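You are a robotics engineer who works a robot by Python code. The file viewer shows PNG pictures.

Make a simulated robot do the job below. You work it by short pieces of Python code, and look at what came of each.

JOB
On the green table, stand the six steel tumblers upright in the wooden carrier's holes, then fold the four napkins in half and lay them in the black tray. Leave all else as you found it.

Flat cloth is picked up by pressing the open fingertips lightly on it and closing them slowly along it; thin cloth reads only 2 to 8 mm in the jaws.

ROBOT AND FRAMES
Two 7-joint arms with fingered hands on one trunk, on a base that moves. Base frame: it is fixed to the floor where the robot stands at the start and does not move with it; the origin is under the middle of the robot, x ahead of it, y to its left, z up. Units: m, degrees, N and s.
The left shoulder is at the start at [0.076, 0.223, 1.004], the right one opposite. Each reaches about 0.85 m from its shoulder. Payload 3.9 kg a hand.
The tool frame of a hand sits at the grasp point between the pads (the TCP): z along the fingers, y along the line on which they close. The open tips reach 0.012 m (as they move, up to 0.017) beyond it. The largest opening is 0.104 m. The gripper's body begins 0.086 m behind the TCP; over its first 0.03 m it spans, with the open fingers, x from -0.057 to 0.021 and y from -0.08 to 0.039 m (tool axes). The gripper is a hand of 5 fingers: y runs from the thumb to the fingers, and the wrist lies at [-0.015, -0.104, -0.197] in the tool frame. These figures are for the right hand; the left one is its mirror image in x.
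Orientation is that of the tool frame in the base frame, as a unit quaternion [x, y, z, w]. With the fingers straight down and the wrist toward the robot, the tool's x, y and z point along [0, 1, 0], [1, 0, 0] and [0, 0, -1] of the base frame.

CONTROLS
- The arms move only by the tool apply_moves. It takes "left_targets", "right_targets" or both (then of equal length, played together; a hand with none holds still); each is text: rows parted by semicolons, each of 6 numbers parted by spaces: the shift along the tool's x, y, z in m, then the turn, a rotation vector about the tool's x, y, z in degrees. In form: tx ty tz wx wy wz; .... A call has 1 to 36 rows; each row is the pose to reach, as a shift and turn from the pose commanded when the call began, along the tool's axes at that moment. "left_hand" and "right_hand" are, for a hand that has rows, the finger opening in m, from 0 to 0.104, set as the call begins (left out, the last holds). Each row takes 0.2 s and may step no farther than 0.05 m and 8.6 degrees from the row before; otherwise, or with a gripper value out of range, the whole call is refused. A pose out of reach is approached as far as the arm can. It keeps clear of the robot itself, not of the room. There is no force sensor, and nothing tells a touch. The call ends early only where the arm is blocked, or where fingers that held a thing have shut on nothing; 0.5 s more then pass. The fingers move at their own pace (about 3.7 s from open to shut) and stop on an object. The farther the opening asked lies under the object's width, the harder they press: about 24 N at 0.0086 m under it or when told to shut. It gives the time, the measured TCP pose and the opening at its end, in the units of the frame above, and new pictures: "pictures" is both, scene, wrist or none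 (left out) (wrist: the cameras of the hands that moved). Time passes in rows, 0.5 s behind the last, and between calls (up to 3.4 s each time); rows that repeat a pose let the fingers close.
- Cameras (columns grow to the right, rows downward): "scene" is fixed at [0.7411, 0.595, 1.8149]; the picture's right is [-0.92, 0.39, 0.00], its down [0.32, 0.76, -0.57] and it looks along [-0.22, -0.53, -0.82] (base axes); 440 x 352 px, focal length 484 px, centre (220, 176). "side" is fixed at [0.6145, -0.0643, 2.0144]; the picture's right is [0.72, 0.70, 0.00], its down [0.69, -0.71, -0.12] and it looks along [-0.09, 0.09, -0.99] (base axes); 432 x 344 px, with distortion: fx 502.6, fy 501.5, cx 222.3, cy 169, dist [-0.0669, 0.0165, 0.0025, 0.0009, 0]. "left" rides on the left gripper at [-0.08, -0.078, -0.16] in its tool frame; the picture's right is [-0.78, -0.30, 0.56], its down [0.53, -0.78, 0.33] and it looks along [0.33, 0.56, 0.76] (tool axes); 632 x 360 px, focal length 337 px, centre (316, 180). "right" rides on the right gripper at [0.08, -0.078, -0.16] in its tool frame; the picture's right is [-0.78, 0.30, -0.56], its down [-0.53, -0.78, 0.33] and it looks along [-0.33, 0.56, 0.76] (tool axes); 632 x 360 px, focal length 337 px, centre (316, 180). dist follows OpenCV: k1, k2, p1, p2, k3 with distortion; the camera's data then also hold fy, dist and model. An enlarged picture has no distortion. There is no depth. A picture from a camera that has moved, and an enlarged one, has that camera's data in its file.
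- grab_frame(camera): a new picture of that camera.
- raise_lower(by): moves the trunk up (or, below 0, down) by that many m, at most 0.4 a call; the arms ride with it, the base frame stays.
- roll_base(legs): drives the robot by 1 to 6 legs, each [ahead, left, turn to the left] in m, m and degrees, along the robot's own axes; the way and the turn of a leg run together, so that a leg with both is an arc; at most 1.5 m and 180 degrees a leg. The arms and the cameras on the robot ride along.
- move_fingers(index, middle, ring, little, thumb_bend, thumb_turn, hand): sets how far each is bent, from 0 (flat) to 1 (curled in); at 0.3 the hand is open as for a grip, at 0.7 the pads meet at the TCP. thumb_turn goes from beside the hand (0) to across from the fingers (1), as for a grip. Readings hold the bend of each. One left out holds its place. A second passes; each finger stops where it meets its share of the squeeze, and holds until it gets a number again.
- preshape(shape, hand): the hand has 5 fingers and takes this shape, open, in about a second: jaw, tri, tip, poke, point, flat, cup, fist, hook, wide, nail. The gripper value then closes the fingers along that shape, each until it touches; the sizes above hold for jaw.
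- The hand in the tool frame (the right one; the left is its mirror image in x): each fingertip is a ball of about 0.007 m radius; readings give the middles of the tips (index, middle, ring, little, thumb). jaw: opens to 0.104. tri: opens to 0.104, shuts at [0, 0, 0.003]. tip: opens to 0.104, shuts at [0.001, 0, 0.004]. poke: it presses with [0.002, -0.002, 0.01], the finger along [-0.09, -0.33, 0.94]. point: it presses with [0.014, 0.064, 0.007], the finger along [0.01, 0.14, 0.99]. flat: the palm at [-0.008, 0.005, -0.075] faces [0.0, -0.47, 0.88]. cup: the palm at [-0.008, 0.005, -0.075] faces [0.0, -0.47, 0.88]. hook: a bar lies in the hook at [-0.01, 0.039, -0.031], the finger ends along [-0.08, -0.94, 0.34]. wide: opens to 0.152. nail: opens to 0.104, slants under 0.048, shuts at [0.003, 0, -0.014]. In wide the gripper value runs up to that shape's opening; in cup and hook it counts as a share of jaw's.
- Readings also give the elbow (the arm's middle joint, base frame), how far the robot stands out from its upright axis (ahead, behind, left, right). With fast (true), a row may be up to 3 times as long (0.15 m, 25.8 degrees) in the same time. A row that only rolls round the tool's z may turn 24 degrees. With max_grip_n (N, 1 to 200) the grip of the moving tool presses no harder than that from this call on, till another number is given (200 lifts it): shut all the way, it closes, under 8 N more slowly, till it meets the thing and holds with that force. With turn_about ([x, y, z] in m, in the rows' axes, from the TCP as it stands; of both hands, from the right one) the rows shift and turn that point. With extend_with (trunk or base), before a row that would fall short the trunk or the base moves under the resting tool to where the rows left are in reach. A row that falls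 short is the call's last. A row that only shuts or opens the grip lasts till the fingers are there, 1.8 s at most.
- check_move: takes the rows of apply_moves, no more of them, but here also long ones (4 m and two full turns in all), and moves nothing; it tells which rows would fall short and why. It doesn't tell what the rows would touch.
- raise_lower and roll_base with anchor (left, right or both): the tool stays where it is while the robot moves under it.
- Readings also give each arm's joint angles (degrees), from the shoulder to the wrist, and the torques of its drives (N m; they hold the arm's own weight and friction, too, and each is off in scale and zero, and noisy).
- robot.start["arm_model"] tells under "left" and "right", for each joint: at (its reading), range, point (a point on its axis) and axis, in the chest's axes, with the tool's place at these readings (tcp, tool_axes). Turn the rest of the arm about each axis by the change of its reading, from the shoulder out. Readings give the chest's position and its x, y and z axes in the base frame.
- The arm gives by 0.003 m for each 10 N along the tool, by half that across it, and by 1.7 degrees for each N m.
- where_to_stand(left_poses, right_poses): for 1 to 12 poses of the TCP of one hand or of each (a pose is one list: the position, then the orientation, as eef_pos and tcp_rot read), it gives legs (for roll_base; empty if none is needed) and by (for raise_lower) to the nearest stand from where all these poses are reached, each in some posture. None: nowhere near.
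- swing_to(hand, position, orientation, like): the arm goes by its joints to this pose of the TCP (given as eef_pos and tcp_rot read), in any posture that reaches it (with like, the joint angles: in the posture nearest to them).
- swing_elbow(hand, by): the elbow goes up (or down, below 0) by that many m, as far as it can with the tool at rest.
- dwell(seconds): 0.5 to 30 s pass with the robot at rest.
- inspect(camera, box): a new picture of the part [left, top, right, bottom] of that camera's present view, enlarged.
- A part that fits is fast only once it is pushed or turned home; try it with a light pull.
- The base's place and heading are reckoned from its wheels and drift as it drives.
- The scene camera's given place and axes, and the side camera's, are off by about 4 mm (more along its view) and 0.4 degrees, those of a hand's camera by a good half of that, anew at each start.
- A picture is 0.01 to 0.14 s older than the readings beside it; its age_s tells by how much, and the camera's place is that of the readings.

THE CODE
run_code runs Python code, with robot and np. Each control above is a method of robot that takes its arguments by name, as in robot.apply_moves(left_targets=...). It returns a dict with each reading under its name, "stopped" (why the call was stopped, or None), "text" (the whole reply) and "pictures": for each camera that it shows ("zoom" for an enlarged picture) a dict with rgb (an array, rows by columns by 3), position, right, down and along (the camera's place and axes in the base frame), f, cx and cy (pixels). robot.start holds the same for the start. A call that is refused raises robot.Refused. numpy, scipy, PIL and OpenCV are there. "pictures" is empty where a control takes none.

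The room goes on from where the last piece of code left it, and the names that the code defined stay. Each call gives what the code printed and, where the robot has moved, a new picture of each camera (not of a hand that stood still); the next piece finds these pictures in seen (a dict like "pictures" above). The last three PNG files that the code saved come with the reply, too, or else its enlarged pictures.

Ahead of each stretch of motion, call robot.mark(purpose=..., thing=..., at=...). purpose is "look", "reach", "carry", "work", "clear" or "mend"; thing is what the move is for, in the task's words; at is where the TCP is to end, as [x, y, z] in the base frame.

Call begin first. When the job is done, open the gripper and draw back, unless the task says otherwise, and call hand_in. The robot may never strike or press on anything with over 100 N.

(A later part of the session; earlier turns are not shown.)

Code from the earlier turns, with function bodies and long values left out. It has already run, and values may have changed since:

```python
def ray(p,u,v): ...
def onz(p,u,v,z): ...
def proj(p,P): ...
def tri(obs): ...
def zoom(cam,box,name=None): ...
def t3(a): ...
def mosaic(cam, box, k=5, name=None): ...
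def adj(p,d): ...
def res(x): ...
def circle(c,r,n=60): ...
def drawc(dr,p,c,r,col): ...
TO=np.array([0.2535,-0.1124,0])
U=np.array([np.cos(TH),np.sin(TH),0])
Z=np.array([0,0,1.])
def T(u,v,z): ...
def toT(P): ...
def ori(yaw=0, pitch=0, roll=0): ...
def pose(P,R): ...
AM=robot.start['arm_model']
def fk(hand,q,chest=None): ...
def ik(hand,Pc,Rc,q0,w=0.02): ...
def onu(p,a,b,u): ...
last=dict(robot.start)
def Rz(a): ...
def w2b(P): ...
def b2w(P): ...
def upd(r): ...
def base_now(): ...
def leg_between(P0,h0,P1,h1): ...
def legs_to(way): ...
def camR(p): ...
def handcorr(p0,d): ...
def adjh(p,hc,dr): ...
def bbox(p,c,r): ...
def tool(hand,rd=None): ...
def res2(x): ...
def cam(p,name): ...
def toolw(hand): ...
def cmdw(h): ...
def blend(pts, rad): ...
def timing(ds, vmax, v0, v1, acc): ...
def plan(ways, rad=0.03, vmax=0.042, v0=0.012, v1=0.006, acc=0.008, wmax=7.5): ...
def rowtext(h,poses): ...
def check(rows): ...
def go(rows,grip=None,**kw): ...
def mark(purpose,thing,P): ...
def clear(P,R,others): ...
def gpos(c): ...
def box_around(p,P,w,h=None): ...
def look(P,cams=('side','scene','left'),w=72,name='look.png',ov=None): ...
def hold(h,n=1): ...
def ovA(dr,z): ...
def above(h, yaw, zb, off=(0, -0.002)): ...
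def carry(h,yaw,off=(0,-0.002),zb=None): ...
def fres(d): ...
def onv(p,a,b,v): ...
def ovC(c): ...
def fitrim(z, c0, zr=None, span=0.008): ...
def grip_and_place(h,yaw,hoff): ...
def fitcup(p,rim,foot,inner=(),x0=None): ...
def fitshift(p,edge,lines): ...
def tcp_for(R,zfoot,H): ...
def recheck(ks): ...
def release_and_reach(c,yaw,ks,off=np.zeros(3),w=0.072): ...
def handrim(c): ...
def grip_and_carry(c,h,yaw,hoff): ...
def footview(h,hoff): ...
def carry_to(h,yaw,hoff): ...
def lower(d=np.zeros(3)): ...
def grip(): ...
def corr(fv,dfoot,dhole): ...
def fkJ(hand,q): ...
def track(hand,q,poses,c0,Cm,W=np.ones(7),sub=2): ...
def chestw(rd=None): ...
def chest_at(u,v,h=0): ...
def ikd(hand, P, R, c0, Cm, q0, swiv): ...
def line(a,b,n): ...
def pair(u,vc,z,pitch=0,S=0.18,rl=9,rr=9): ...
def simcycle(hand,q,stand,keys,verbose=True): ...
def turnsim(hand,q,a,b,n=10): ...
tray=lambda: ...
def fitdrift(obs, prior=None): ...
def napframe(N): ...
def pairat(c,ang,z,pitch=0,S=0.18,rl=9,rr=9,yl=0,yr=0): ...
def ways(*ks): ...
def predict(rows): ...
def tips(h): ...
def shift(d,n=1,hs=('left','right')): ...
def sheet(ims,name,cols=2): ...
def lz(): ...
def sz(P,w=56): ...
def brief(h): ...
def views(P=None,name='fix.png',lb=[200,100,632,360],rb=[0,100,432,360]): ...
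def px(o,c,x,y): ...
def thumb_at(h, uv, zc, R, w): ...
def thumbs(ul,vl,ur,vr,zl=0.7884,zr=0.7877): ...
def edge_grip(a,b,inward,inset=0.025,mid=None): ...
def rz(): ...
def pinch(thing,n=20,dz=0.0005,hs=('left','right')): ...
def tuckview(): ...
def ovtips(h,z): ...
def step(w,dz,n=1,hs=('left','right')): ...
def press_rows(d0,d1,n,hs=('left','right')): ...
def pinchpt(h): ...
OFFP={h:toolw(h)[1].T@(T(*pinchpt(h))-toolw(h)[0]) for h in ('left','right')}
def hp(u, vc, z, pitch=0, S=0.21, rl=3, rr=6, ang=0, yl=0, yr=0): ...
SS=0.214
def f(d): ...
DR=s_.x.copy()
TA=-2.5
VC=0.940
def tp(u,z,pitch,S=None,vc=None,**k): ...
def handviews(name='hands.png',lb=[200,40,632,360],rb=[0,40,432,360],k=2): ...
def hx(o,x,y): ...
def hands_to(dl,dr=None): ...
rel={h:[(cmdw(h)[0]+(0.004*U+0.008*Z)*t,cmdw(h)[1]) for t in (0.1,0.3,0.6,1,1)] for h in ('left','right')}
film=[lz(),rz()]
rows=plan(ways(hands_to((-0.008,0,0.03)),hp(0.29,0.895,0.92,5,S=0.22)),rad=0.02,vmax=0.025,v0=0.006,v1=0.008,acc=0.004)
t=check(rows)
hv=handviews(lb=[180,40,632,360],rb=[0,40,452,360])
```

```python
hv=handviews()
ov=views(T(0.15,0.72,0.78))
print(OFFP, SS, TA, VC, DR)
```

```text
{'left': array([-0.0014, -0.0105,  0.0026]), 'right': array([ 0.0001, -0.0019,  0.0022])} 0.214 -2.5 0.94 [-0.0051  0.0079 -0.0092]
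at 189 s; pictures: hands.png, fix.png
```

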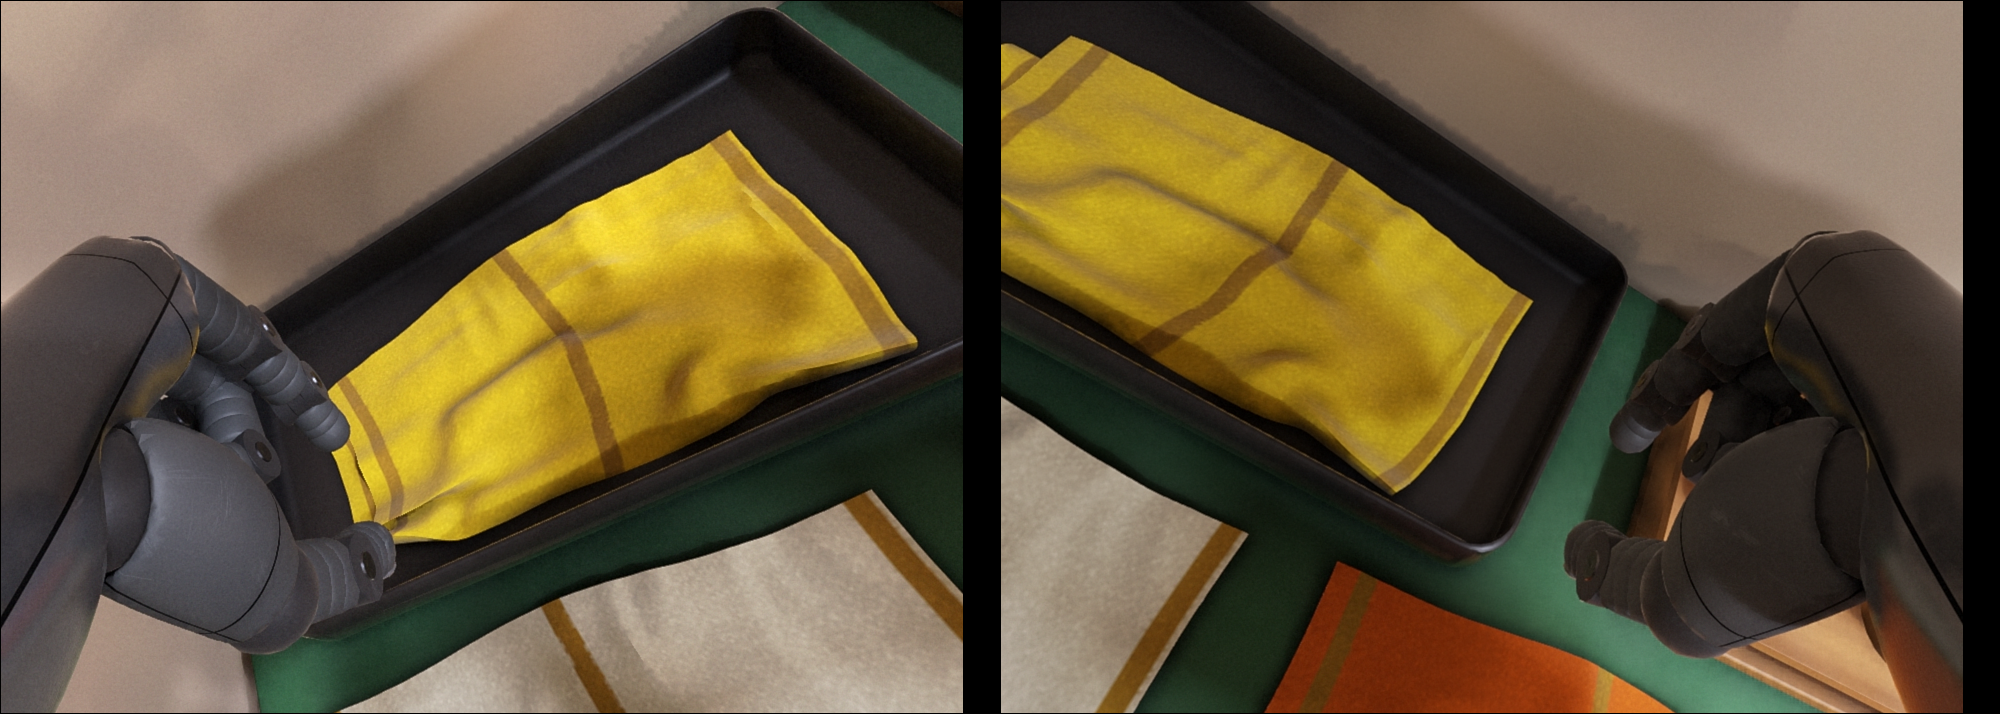

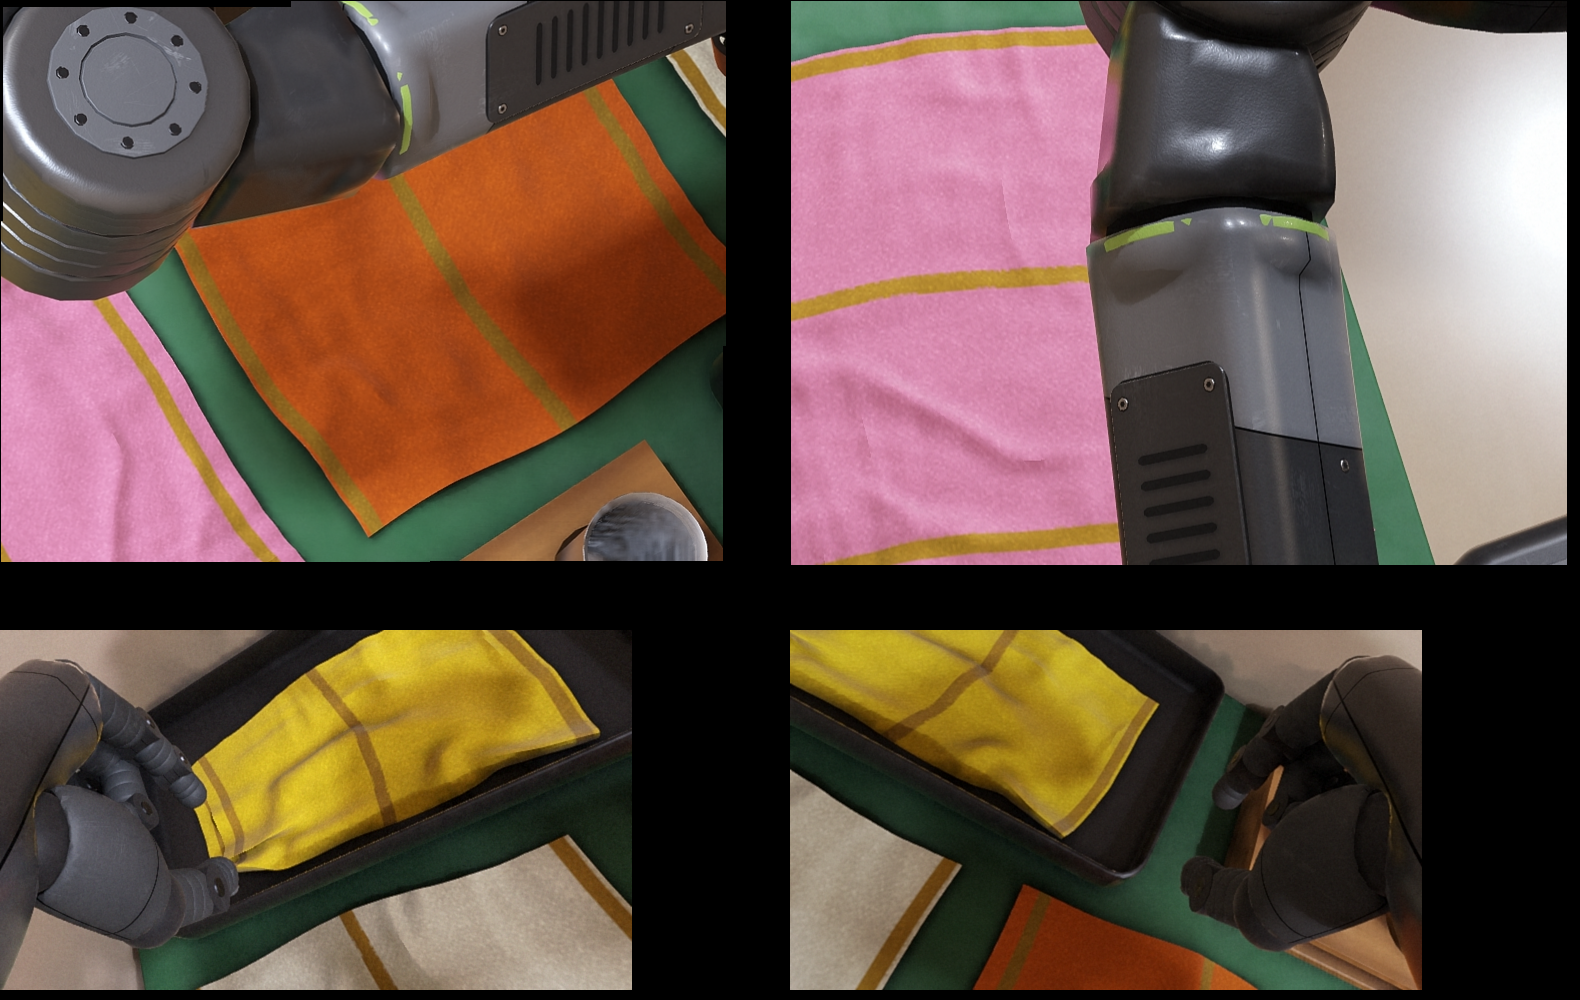

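```python
zz=0.783
for n,p in {'oFR':(369,537),'oNR':(174,246),'r1':(210,322),'r2':(247,384),'r3':(285,432),'r4':(322,470),'l1':(613,81),'l2':(655,138),'l3':(690,200),'l4':(722,245),'fm':(575,424),'f2':(724,318),'wr1':(668,58),'wr2':(724,135)}.items():
    print(n,np.round(toT(onz(*px(ov,'side',*p),zz)),4))
for n,p in {'oFL':(1337,562),'ofm':(1602,665),'ol':(1267,712),'wFR':(1248,533),'wFR_l':(871,490),'wfm':(550,599),'wf':(343,711),'wr':(1147,711)}.items():
    print(n,np.round(toT(onz(*hx(hv,*p),zz)),4))
```

```text
oFR [0.2724 0.5915 0.783 ]
oNR [0.0883 0.5954 0.783 ]
r1 [0.1326 0.5878 0.783 ]
r2 [0.1707 0.585  0.783 ]
r3 [0.2027 0.5869 0.783 ]
r4 [0.2299 0.5915 0.783 ]
l1 [0.1402 0.8419 0.783 ]
l2 [0.1779 0.842  0.783 ]
l3 [0.2157 0.8375 0.783 ]
l4 [0.2448 0.8371 0.783 ]
fm [0.2815 0.7159 0.783 ]
f2 [0.2776 0.8146 0.783 ]
wr1 [0.1457 0.8738 0.783 ]
wr2 [0.1965 0.8736 0.783 ]
oFL [0.2761 0.839  0.783 ]
ofm [0.2823 0.7143 0.783 ]
ol [0.2211 0.8343 0.783 ]
wFR [0.2724 0.8736 0.783 ]
wFR_l [0.2738 0.8731 0.783 ]
wfm [0.2857 0.9949 0.783 ]
wf [0.2792 1.1049 0.783 ]
wr [0.2098 0.8684 0.783 ]
at 189 s; pictures: none, as the robot has not moved
```

```python
gR=np.array([0.147,0.587+0.014]); gL=np.array([0.151,0.842-0.014])
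c=(gR+gL)/2; d=gL-gR; S=np.linalg.norm(d); ang=np.degrees(np.arctan2(-d[0],d[1])); print(c,S,ang)
def gp(z,pitch=0.3): return pairat(c,ang,z,pitch,S,6,8)
rows=plan(ways(gp(0.86),gp(0.805)),rad=0.04)
predict(rows); print(check(rows))
```

```text
[0.149  0.7145] 0.22703523955544874 -1.0095127826163914
left 11 rows, margin J6 16 elbow end [-0.17  1.    0.84] elbow vmax 1.058 wrist vmax 1.022
right 11 rows, margin J5 10 elbow end [0.03 0.27 1.09] elbow vmax 0.443 wrist vmax 0.738
cameras apart 0.082
every row is in reach
at 189 s; pictures: scene, side
```

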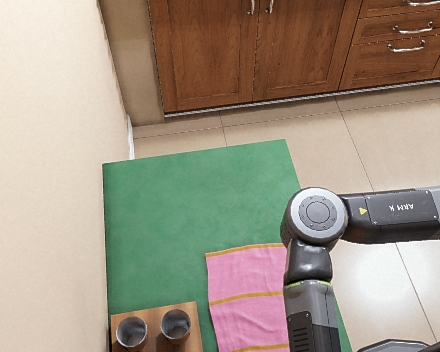

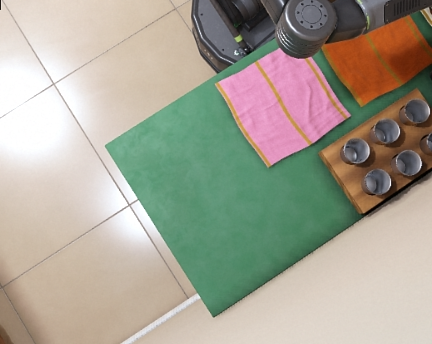

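```python
mark('reach','orange napkin',gp(0.791)['right'][0])
rows=plan(ways(gp(0.86),gp(0.802)),rad=0.04)
r=go(rows,{'left':0.07,'right':0.07},max_grip_n=6)
brief('left');brief('right')
hv=handviews(lb=[150,100,550,360],rb=[82,100,482,360])
```

```text
left 11 rows; at [0.151  0.8272 0.8028] off [-0.2 -0.8  0.8] deg 0.12 w 0.0703 q [23.3, 14.6, -33.1, 117.5, 10.8, -89.3, 32.6] elbow [-0.171  1.013  0.845]
right 11 rows; at [0.1473 0.6005 0.8017] off [ 0.2 -0.5 -0.3] deg 0.26 w 0.0731 q [81.1, 51.5, -108.2, 129.4, -154.7, 72.2, -73.6] elbow [0.026 0.271 1.086]
["left joints allow a turn about the tool's z of: [220.0, -50.0]", "right joints allow a turn about the tool's z of: [290.0, -60.0]"]
   index [0.1923 0.8265 0.799 ] thumb [0.1076 0.8277 0.7998] tq [12.71, -0.32, 2.73, 7.27]
   index [0.1892 0.6002 0.7982] thumb [0.1044 0.6016 0.7985] tq [12.02, 0.37, 5.31, 3.07]
at 193 s; pictures: scene, right, left, side, hands.png
```

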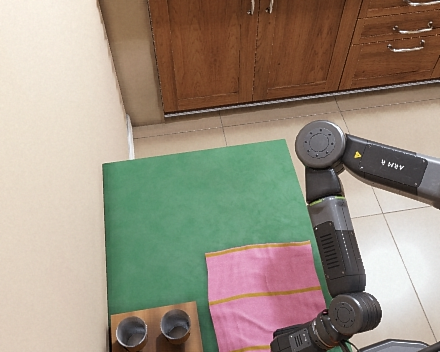

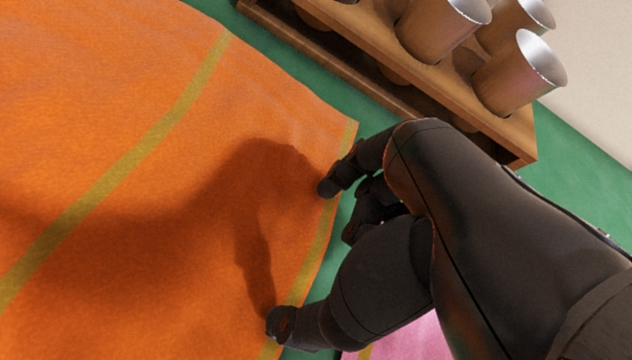

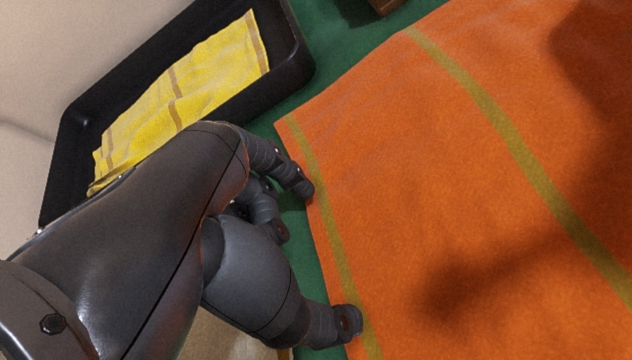

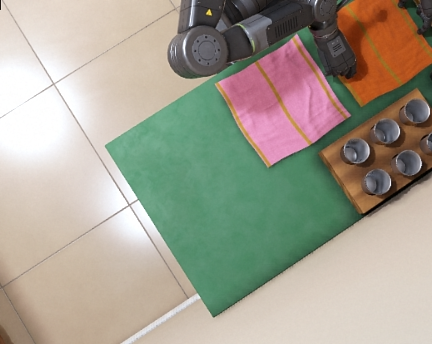

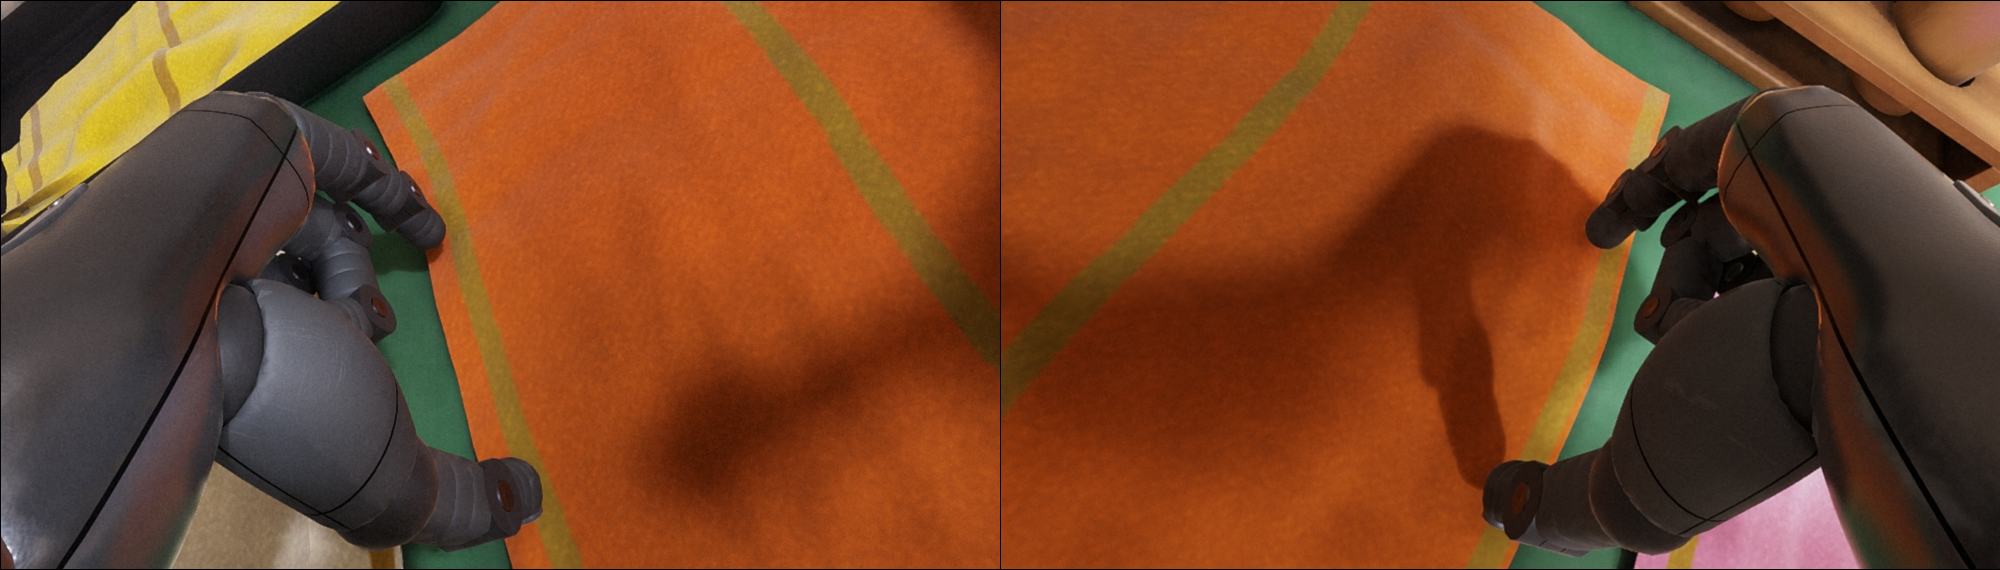

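```python
for n,p in {'FL':(363,97),'l1':(427,262),'l2':(448,350),'l3':(474,455),'l4':(511,565),'FR':(1670,96),'r1':(1632,250),'r2':(1606,345),'r3':(1566,450),'r4':(1513,565)}.items():
    print(n,np.round(toT(onz(*hx(hv,*p),0.783)),4))
sheet([np.array(ovtips('left',hv['left'])),np.array(ovtips('right',hv['right']))],'film.png')
```

```text
FL [0.28   0.8378 0.783 ]
l1 [0.1925 0.8358 0.783 ]
l2 [0.1596 0.8392 0.783 ]
l3 [0.1261 0.8424 0.783 ]
l4 [0.0956 0.8425 0.783 ]
FR [0.2706 0.5888 0.783 ]
r1 [0.1945 0.5855 0.783 ]
r2 [0.1576 0.5848 0.783 ]
r3 [0.1222 0.5875 0.783 ]
r4 [0.0896 0.5923 0.783 ]
at 193 s; pictures: none, as the robot has not moved
```

```python
mark('reach','orange napkin',T(0.147,0.602,0.791))
kL=(T(0.151,0.825,0.791),ori(ang+2,0.3,-6)); kR=(T(0.147,0.602,0.791),ori(ang-1,0.3,8))
rows=plan({'left':[kL],'right':[kR]},vmax=0.005,v0=0.005,v1=0.003)
r=go(rows,max_grip_n=6)
brief('left');brief('right')
tuckview()
```

```text
left 3 rows; at [0.1507 0.825  0.7921] off [-0.3  0.1  1.1] deg 0.25 w 0.0679 q [22.3, 13.9, -33.8, 116.3, 8.3, -88.4, 34.2] elbow [-0.175  1.008  0.842]
right 3 rows; at [0.1466 0.6022 0.7924] off [-0.3  0.3  1.4] deg 0.4 w 0.0592 q [79.7, 50.5, -108.3, 128.3, -155.8, 72.4, -72.2] elbow [0.028 0.276 1.08 ]
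["left joints allow a turn about the tool's z of: [230.0, -60.0]", "right joints allow a turn about the tool's z of: [290.0, -70.0]"]
   index [0.1931 0.8255 0.7884] thumb [0.1073 0.8241 0.7893] tq [11.7, -0.18, 2.58, 6.77]
   index [0.1812 0.6029 0.7895] thumb [0.1086 0.6031 0.7892] tq [10.49, 0.82, 4.52, 2.36]
at 195 s; pictures: scene, right, left, side, film.png
```

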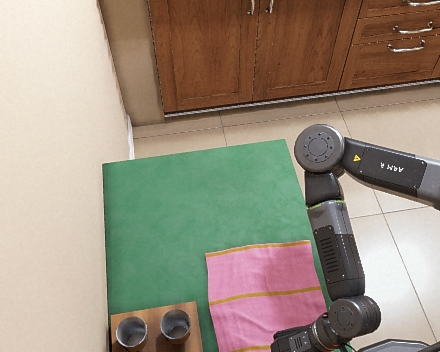

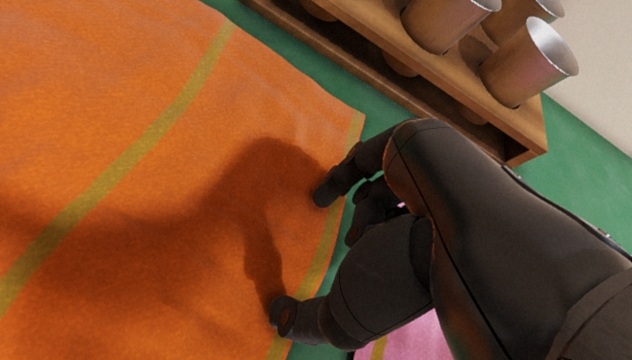

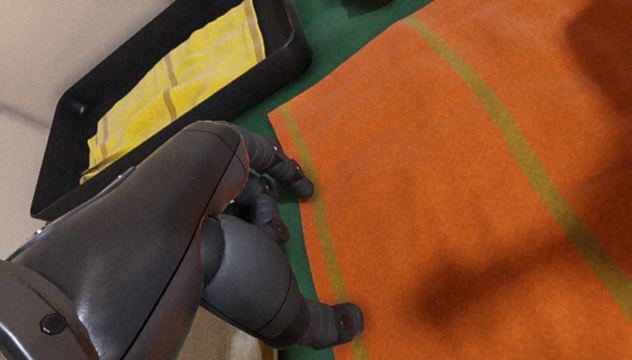

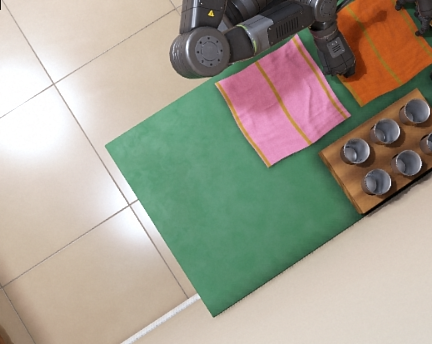

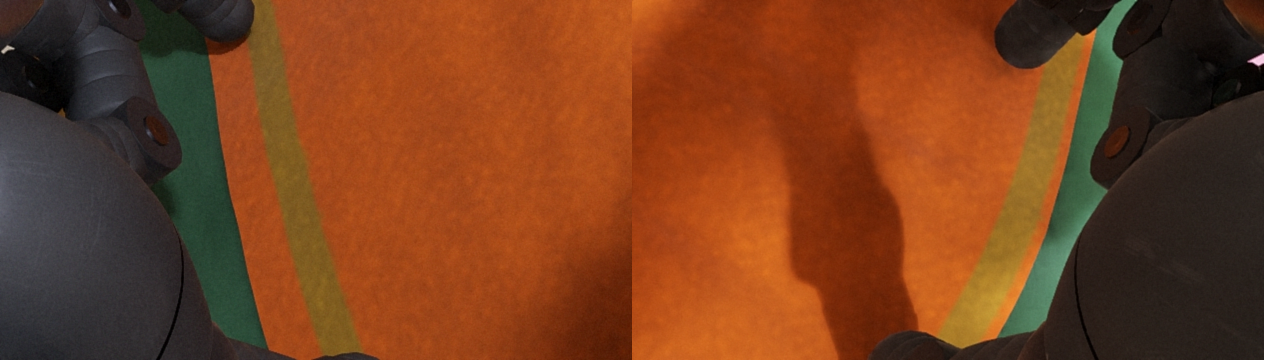

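```python
r=go(press_rows(0.0018,0.0025,5),{'left':0.035,'right':0.032},max_grip_n=6)
brief('left');brief('right')
tuckview()
```

```text
STOPPED: stopped in row 3 (right hand): the held thing left the tool; the commanded pose is now the measured one
  command reset
left 5 rows; at [0.1507 0.8253 0.7923] off [-0.2  0.3  2.7] deg 0.64 w 0.0287 q [22.5, 13.8, -33.7, 116.4, 8.5, -88.9, 34.1] elbow [-0.174  1.008  0.842]
  command reset
right 5 rows; at [0.1499 0.6021 0.7931] off [ 2.8 -0.5  3.2] deg 0.29 w 0.0333 q [79.8, 50.5, -108.1, 128.0, -155.6, 72.3, -72.4] elbow [0.028 0.276 1.081]
["left joints allow a turn about the tool's z of: [230.0, -50.0]", "right joints allow a turn about the tool's z of: [290.0, -70.0]", 'stopped in row 3 (right hand): the held thing left the tool; the commanded pose is now the measured one']
   index [0.1644 0.8244 0.7891] thumb [0.127  0.8231 0.7898] tq [10.99, -0.43, 2.21, 7.86]
   index [0.1731 0.6026 0.7894] thumb [0.124  0.6029 0.7897] tq [10.8, 0.31, 4.32, 3.85]
at 197 s; pictures: scene, right, left, side, film.png
```

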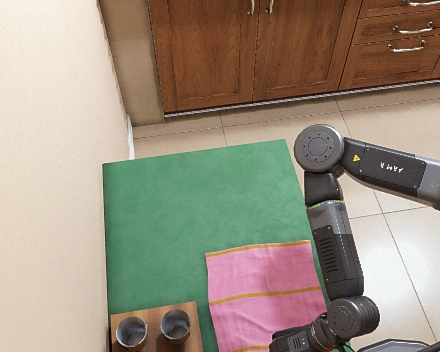

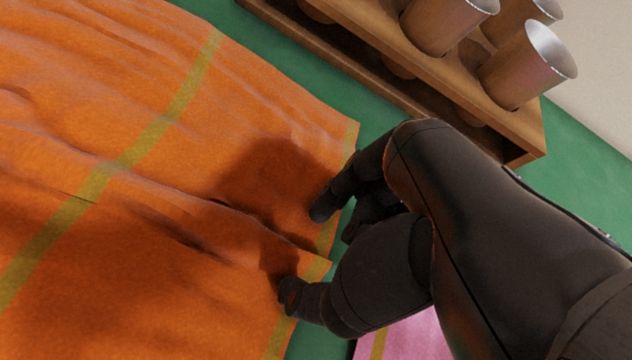

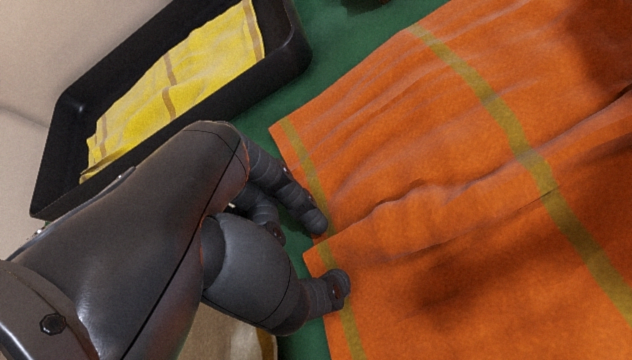

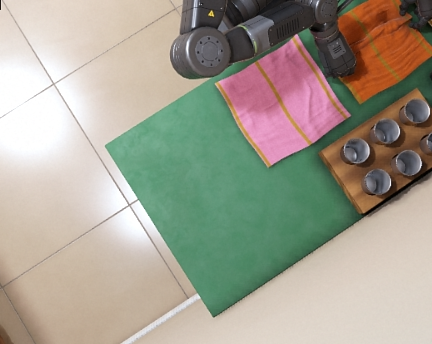

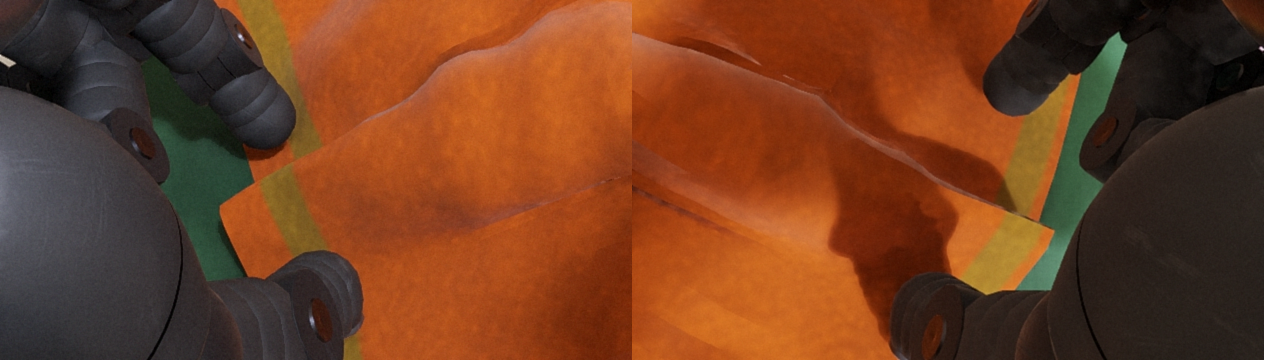

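```python
r=go(press_rows(0.002,0.0035,9),{'left':0,'right':0},max_grip_n=6)
brief('left');brief('right')
tuckview()
```

```text
left 9 rows; at [0.1483 0.8241 0.7917] off [-2.6 -0.6  2.9] deg 0.26 w 0.0073 q [22.2, 13.8, -33.9, 116.3, 8.3, -88.6, 34.2] elbow [-0.175  1.008  0.841]
right 9 rows; at [0.1461 0.6024 0.7923] off [-3.6  1.1  2.7] deg 0.28 w 0.0 q [79.6, 50.5, -108.2, 128.0, -155.5, 72.0, -72.5] elbow [0.028 0.276 1.08 ]
["left joints allow a turn about the tool's z of: [220.0, -60.0]", "right joints allow a turn about the tool's z of: [290.0, -70.0]"]
   index [0.1493 0.8211 0.79  ] thumb [0.1349 0.8233 0.7895] tq [9.83, -0.19, 2.07, 5.38]
   index [0.141  0.6062 0.7918] thumb [0.1273 0.6038 0.7898] tq [10.31, 0.96, 3.84, 0.76]
at 199 s; pictures: scene, right, left, side, film.png
```

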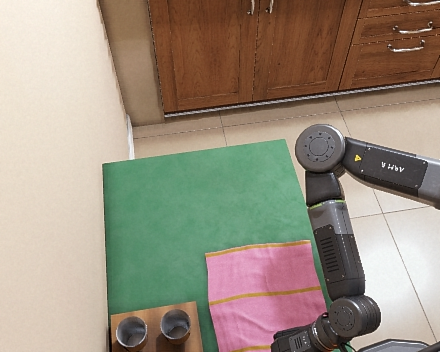

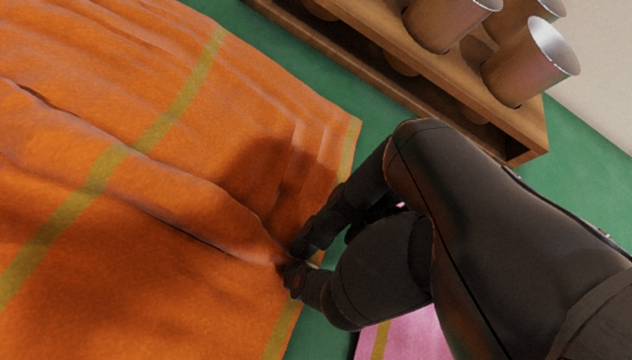

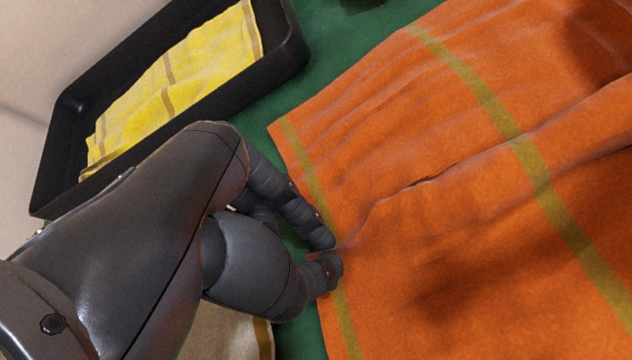

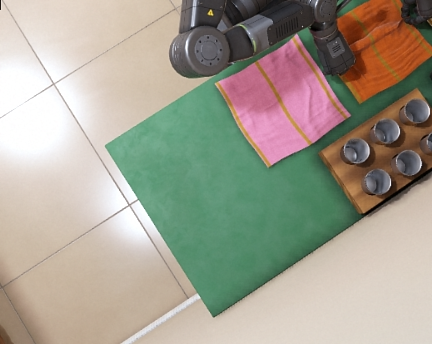

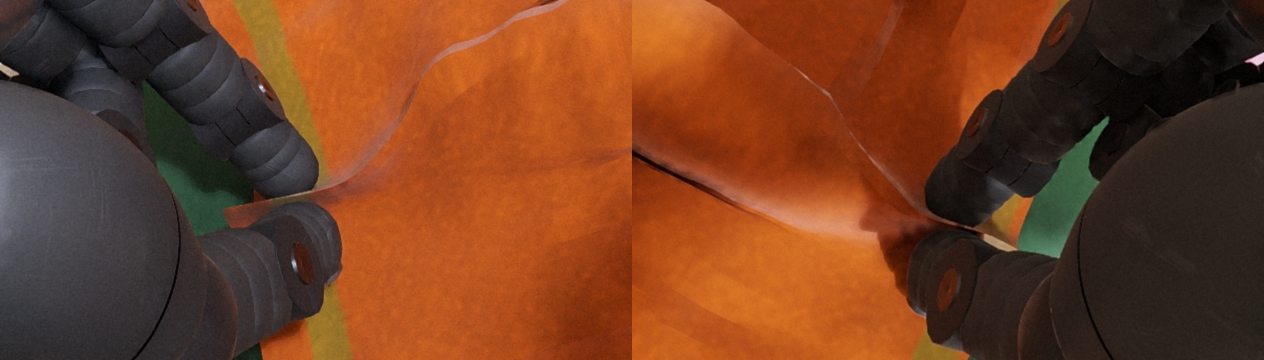

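```python
OFFP={h:toolw(h)[1].T@(T(*pinchpt(h))-toolw(h)[0]) for h in ('left','right')}; print(OFFP)
mark('work','orange napkin',hp(0.14,0.714,0.95,0.3,S=SS)['right'][0])
k1=hp(0.140,0.7135,0.85,0.3,S=0.214,rl=5,rr=7,ang=-1.5)
rows=plan(ways(k1),vmax=0.014,v0=0.005,v1=0.008,acc=0.003)
predict(rows)
r=go(rows,max_grip_n=6)
brief('left');brief('right')
hv=handviews()
```

```text
{'left': array([-0.0016, -0.0062,  0.0022]), 'right': array([ 0.002 , -0.0121,  0.0018])}
left 6 rows, margin J6 16 elbow end [-0.14  1.    0.86] elbow vmax 1.007 wrist vmax 0.858
right 6 rows, margin J5 9 elbow end [0.03 0.27 1.11] elbow vmax 0.275 wrist vmax 0.568
cameras apart 0.086
left 6 rows; at [0.1482 0.8211 0.8516] off [-1.1 -0.7 -0.4] deg 0.3 w 0.007 q [28.6, 12.0, -32.4, 121.3, 12.1, -99.2, 32.4] elbow [-0.141  1.003  0.855]
right 6 rows; at [0.1478 0.6037 0.8508] off [-1.4  0.  -0.8] deg 0.3 w 0.0035 q [86.5, 51.6, -103.8, 133.2, -145.8, 77.9, -76.0] elbow [0.03  0.272 1.108]
["left joints allow a turn about the tool's z of: [230.0, -30.0]", "right joints allow a turn about the tool's z of: [290.0, -60.0]"]
   index [0.1503 0.8186 0.8492] thumb [0.1344 0.8214 0.8493] tq [12.86, -1.08, 2.21, 6.96]
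   index [0.1449 0.6074 0.849 ] thumb [0.1311 0.6033 0.8477] tq [11.99, -0.25, 5.58, 2.3]
at 201 s; pictures: scene, right, left, side, hands.png
```

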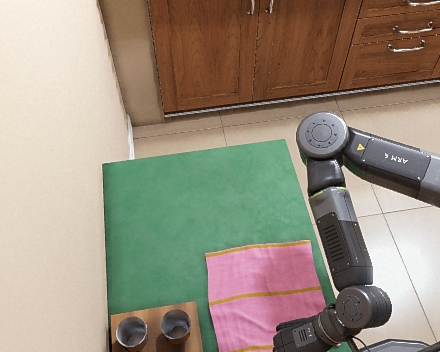

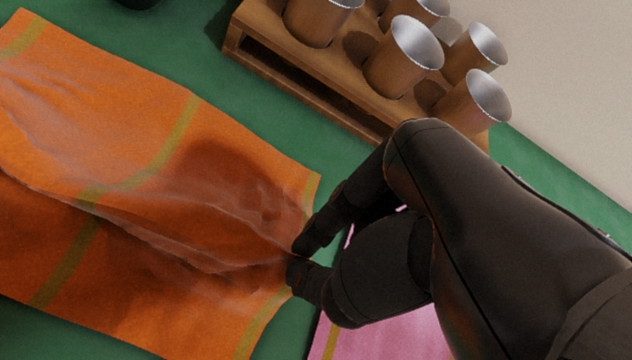

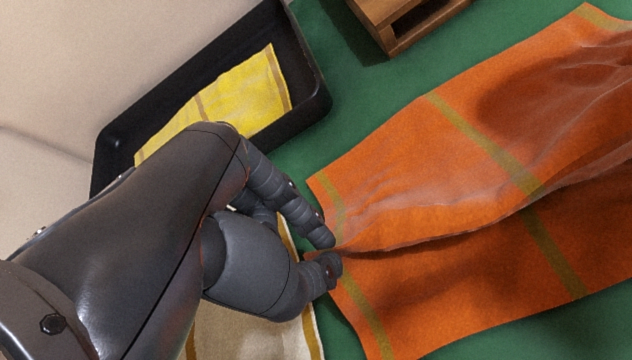

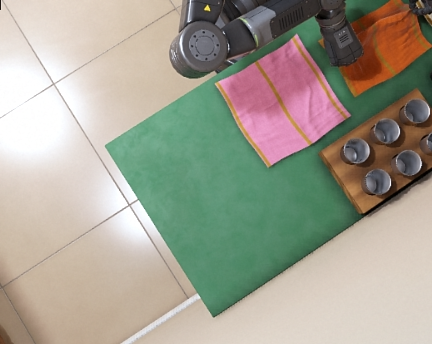

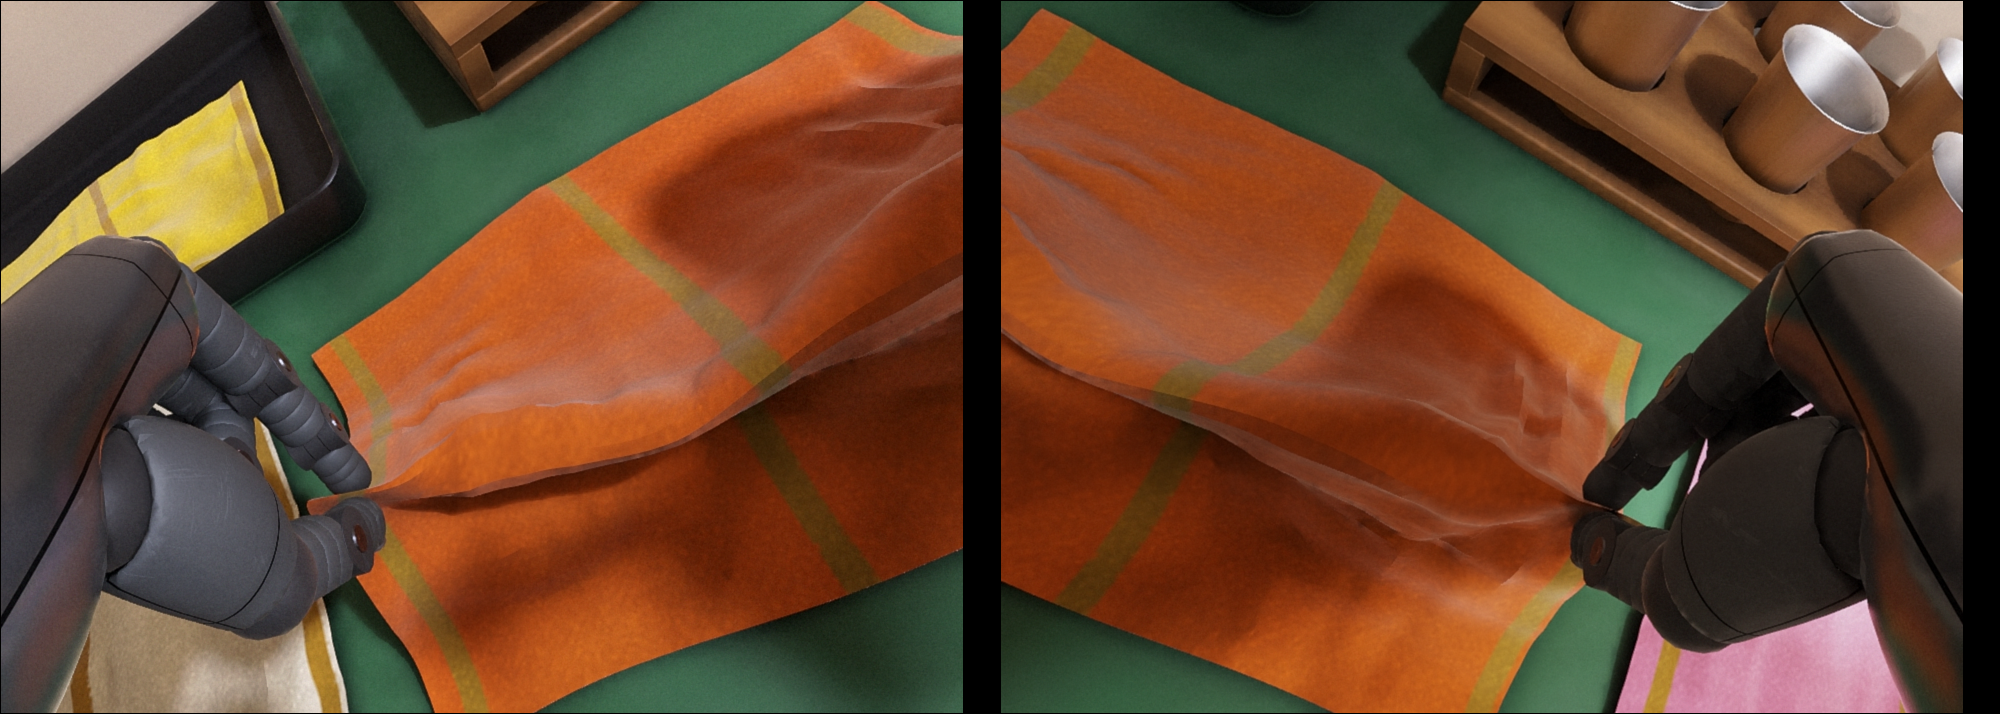

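```python
k2=hp(0.175,0.72,0.935,2,S=0.214,rl=4,rr=6,ang=-1.5)
k3=hp(0.27,0.88,0.995,6,S=0.214,ang=-2)
k4=tp(0.435,0.995,12)
rows=plan(ways(k2,k3,k4),rad=0.06,vmax=0.03,v0=0.01,v1=0.006,acc=0.005)
predict(rows); print(check(rows))
for h in rows:
    o=track(h,last[h+'_joint angles'],rows[h],*chestw(),sub=1)
    for x,(P,R) in list(zip(o,rows[h]))[::2]: print(h,np.round(toT(P),3),np.round(x[0]),np.round(toT(x[1][3]),3))
print(AM['left']['range'])
```

```text
left 19 rows, margin J6 8 elbow end [0.02 1.03 1.07] elbow vmax 1.060 wrist vmax 1.080
right 19 rows, margin J4 12 elbow end [0.09 0.58 1.16] elbow vmax 0.577 wrist vmax 0.801
cameras apart 0.076
every row is in reach
left [0.154 0.823 0.863] [  31.   12.  -32.  121.   13. -100.   32.] [-0.131  1.001  0.86 ]
left [0.168 0.826 0.897] [  36.   10.  -30.  120.   15. -104.   31.] [-0.103  0.997  0.876]
left [0.194 0.849 0.939] [  43.   10.  -26.  116.   18. -107.   28.] [-0.073  1.003  0.901]
left [0.223 0.893 0.962] [  47.   13.  -21.  111.   23. -105.   23.] [-0.062  1.024  0.92 ]
left [0.251 0.94  0.979] [  51.   17.  -17.  105.   27. -101.   17.] [-0.054  1.045  0.938]
left [0.287 0.982 0.993] [ 55.  18. -15.  95.  29. -96.  11.] [-0.043  1.058  0.961]
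left [0.337 1.009 0.998] [ 61.  18. -15.  81.  30. -88.   5.] [-0.026  1.058  0.985]
left [0.389 1.028 0.998] [ 67.  16. -15.  65.  30. -78.  -1.] [-0.006  1.049  1.016]
left [0.426 1.041 0.998] [ 74.  14. -15.  50.  30. -70.  -7.] [0.011 1.039 1.049]
left [0.445 1.048 0.998] [ 78.  12. -15.  39.  31. -64. -11.] [0.02  1.032 1.073]
right [0.154 0.605 0.863] [  88.   51. -103.  132. -143.   78.  -78.] [0.032 0.272 1.114]
right [0.168 0.609 0.897] [  93.   51. -100.  131. -137.   79.  -81.] [0.035 0.275 1.132]
right [0.194 0.631 0.938] [  97.   46.  -97.  126. -130.   81.  -84.] [0.052 0.298 1.153]
right [0.222 0.675 0.962] [  99.   37.  -95.  117. -128.   83.  -84.] [0.076 0.342 1.165]
right [0.249 0.722 0.979] [ 100.   28.  -94.  107. -126.   83.  -86.] [0.093 0.389 1.174]
right [0.285 0.764 0.993] [ 101.   20.  -93.   95. -126.   81.  -89.] [0.103 0.435 1.179]
right [0.335 0.791 0.998] [ 101.   13.  -93.   80. -127.   76.  -95.] [0.107 0.474 1.177]
right [0.386 0.81  0.999] [  99.    6.  -94.   64. -127.   69. -102.] [0.106 0.513 1.171]
right [0.423 0.823 0.999] [  98.   -0.  -93.   49. -127.   64. -109.] [0.101 0.55  1.165]
right [0.442 0.83  0.999] [  97.   -5.  -93.   38. -126.   60. -114.] [0.094 0.577 1.16 ]
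[[-66.0, 170.0], [-23.0, 147.0], [-147.0, 147.0], [2.0, 144.0], [-164.0, 164.0], [-115.0, 115.0], [-172.0, 172.0]]
at 201 s; pictures: scene, side
```

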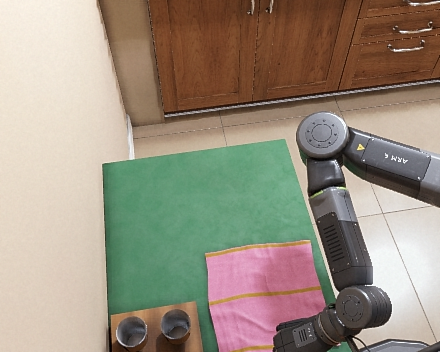

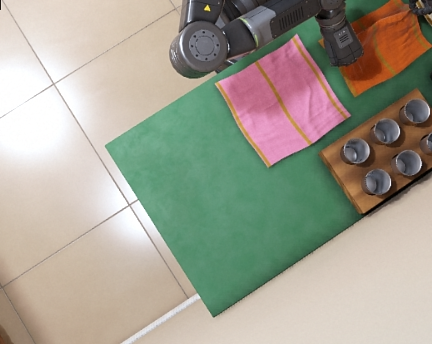

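```python
k2=hp(0.19,0.72,0.95,4,S=0.214,rl=4,rr=6,ang=-1.5)
k3=hp(0.295,0.865,1.003,9,S=0.214,ang=-2)
k4=tp(0.435,0.995,12)
rows=plan(ways(k2,k3,k4),rad=0.06,vmax=0.028,v0=0.01,v1=0.006,acc=0.004)
predict(rows); ck=check(rows); print(ck)
if ck.startswith('every'):
    mark('carry','orange napkin',k4['right'][0])
    r=go(rows,max_grip_n=6)
    brief('left');brief('right')
    hv=handviews()
```

```text
left 20 rows, margin J6 9 elbow end [0.02 1.03 1.07] elbow vmax 1.051 wrist vmax 1.080
right 20 rows, margin J4 12 elbow end [0.09 0.58 1.16] elbow vmax 0.577 wrist vmax 0.801
cameras apart 0.076
every row is in reach
left 20 rows; at [0.4439 1.0481 0.9984] off [-1.5  0.2  0.1] deg 0.37 w 0.007 q [77.2, 15.0, -21.5, 43.3, 35.7, -64.4, -6.5] elbow [0.015 1.046 1.068]
right 20 rows; at [0.4395 0.8302 0.9986] off [-2.2  0.3 -0.5] deg 0.27 w 0.0035 q [98.1, -2.9, -93.7, 43.3, -126.4, 61.2, -110.7] elbow [0.098 0.566 1.164]
["left joints allow a turn about the tool's z of: [20.0, -60.0]", "right joints allow a turn about the tool's z of: [20.0, -40.0]"]
   index [0.4465 1.0457 0.9964] thumb [0.4309 1.0487 0.9933] tq [25.88, 0.44, 2.25, 7.8]
   index [0.4371 0.834  0.9962] thumb [0.4237 0.83   0.9922] tq [20.58, 0.1, 3.94, -0.25]
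at 207 s; pictures: scene, right, left, side, hands.png
```

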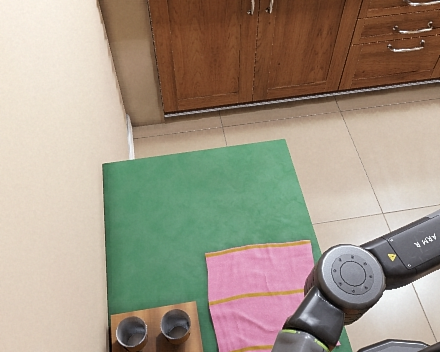

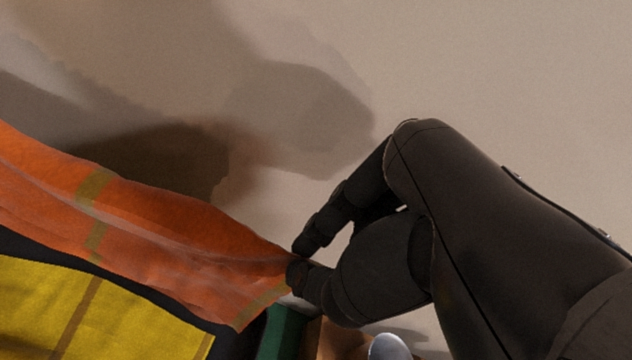

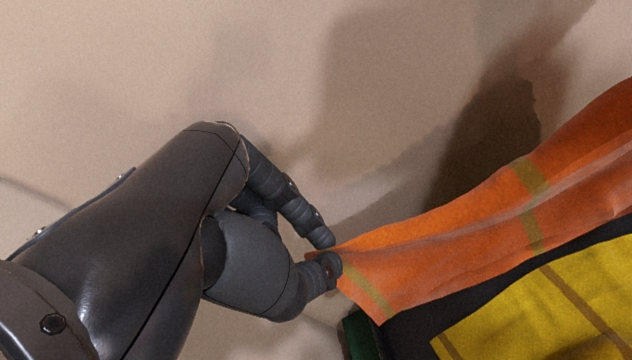

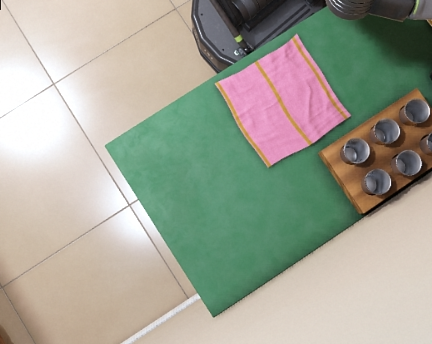

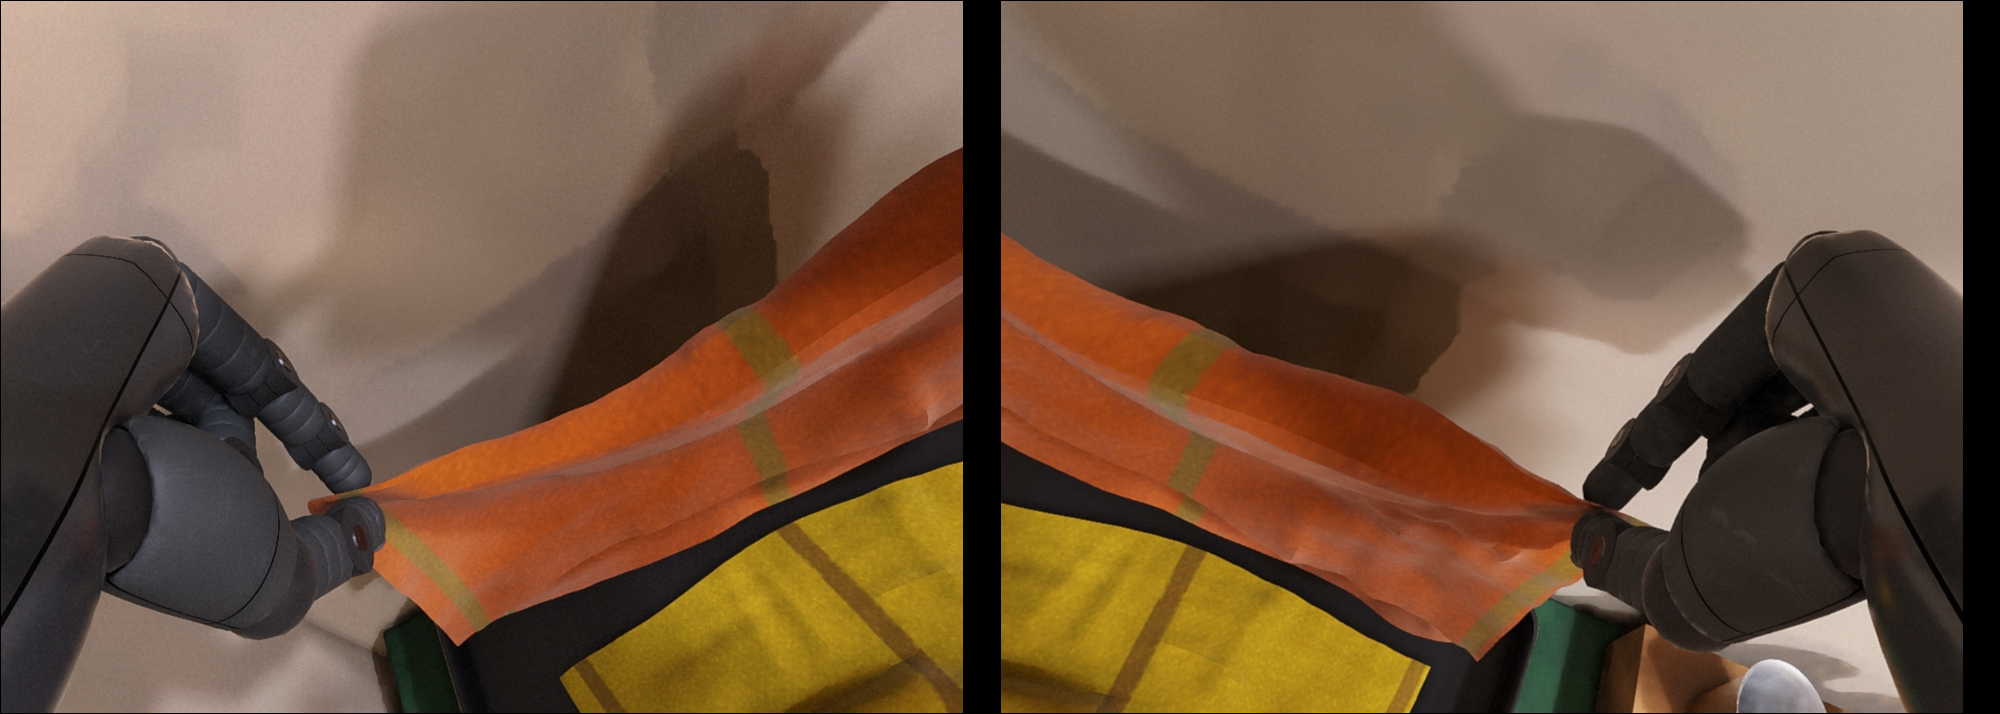

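```python
X,e=tri([hx(hv,778,503),hx(hv,1190,520)]); print('mid bottom',toT(X),e)
X,e=tri([hx(hv,738,314),hx(hv,1208,335)]); print('mid top',toT(X),e)
X,e=tri([hx(hv,788,526),hx(hv,1197,548)]); print('yellow far mid',toT(X),e)
for z in (0.86,0.87,0.88): print(z,toT(onz(*hx(hv,459,645),z)),toT(onz(*hx(hv,1477,661),z)))
print('yellow corners',toT(onz(*hx(hv,560,677),0.789)),toT(onz(*hx(hv,1430,667),0.789)))
```

```text
mid bottom [0.445  0.9411 0.8435] [0.0005, 0.0005]
mid top [0.428  0.9404 0.9949] [0.0007, 0.0007]
yellow far mid [0.4522 0.9382 0.797 ] [0.0004, 0.0004]
0.86 [0.4457 1.0809 0.86  ] [0.4273 0.8167 0.86  ]
0.87 [0.4416 1.0773 0.87  ] [0.4239 0.8197 0.87  ]
0.88 [0.4375 1.0737 0.88  ] [0.4205 0.8226 0.88  ]
yellow corners [0.4393 1.0628 0.789 ] [0.441 0.818 0.789]
at 207 s; pictures: none, as the robot has not moved
```

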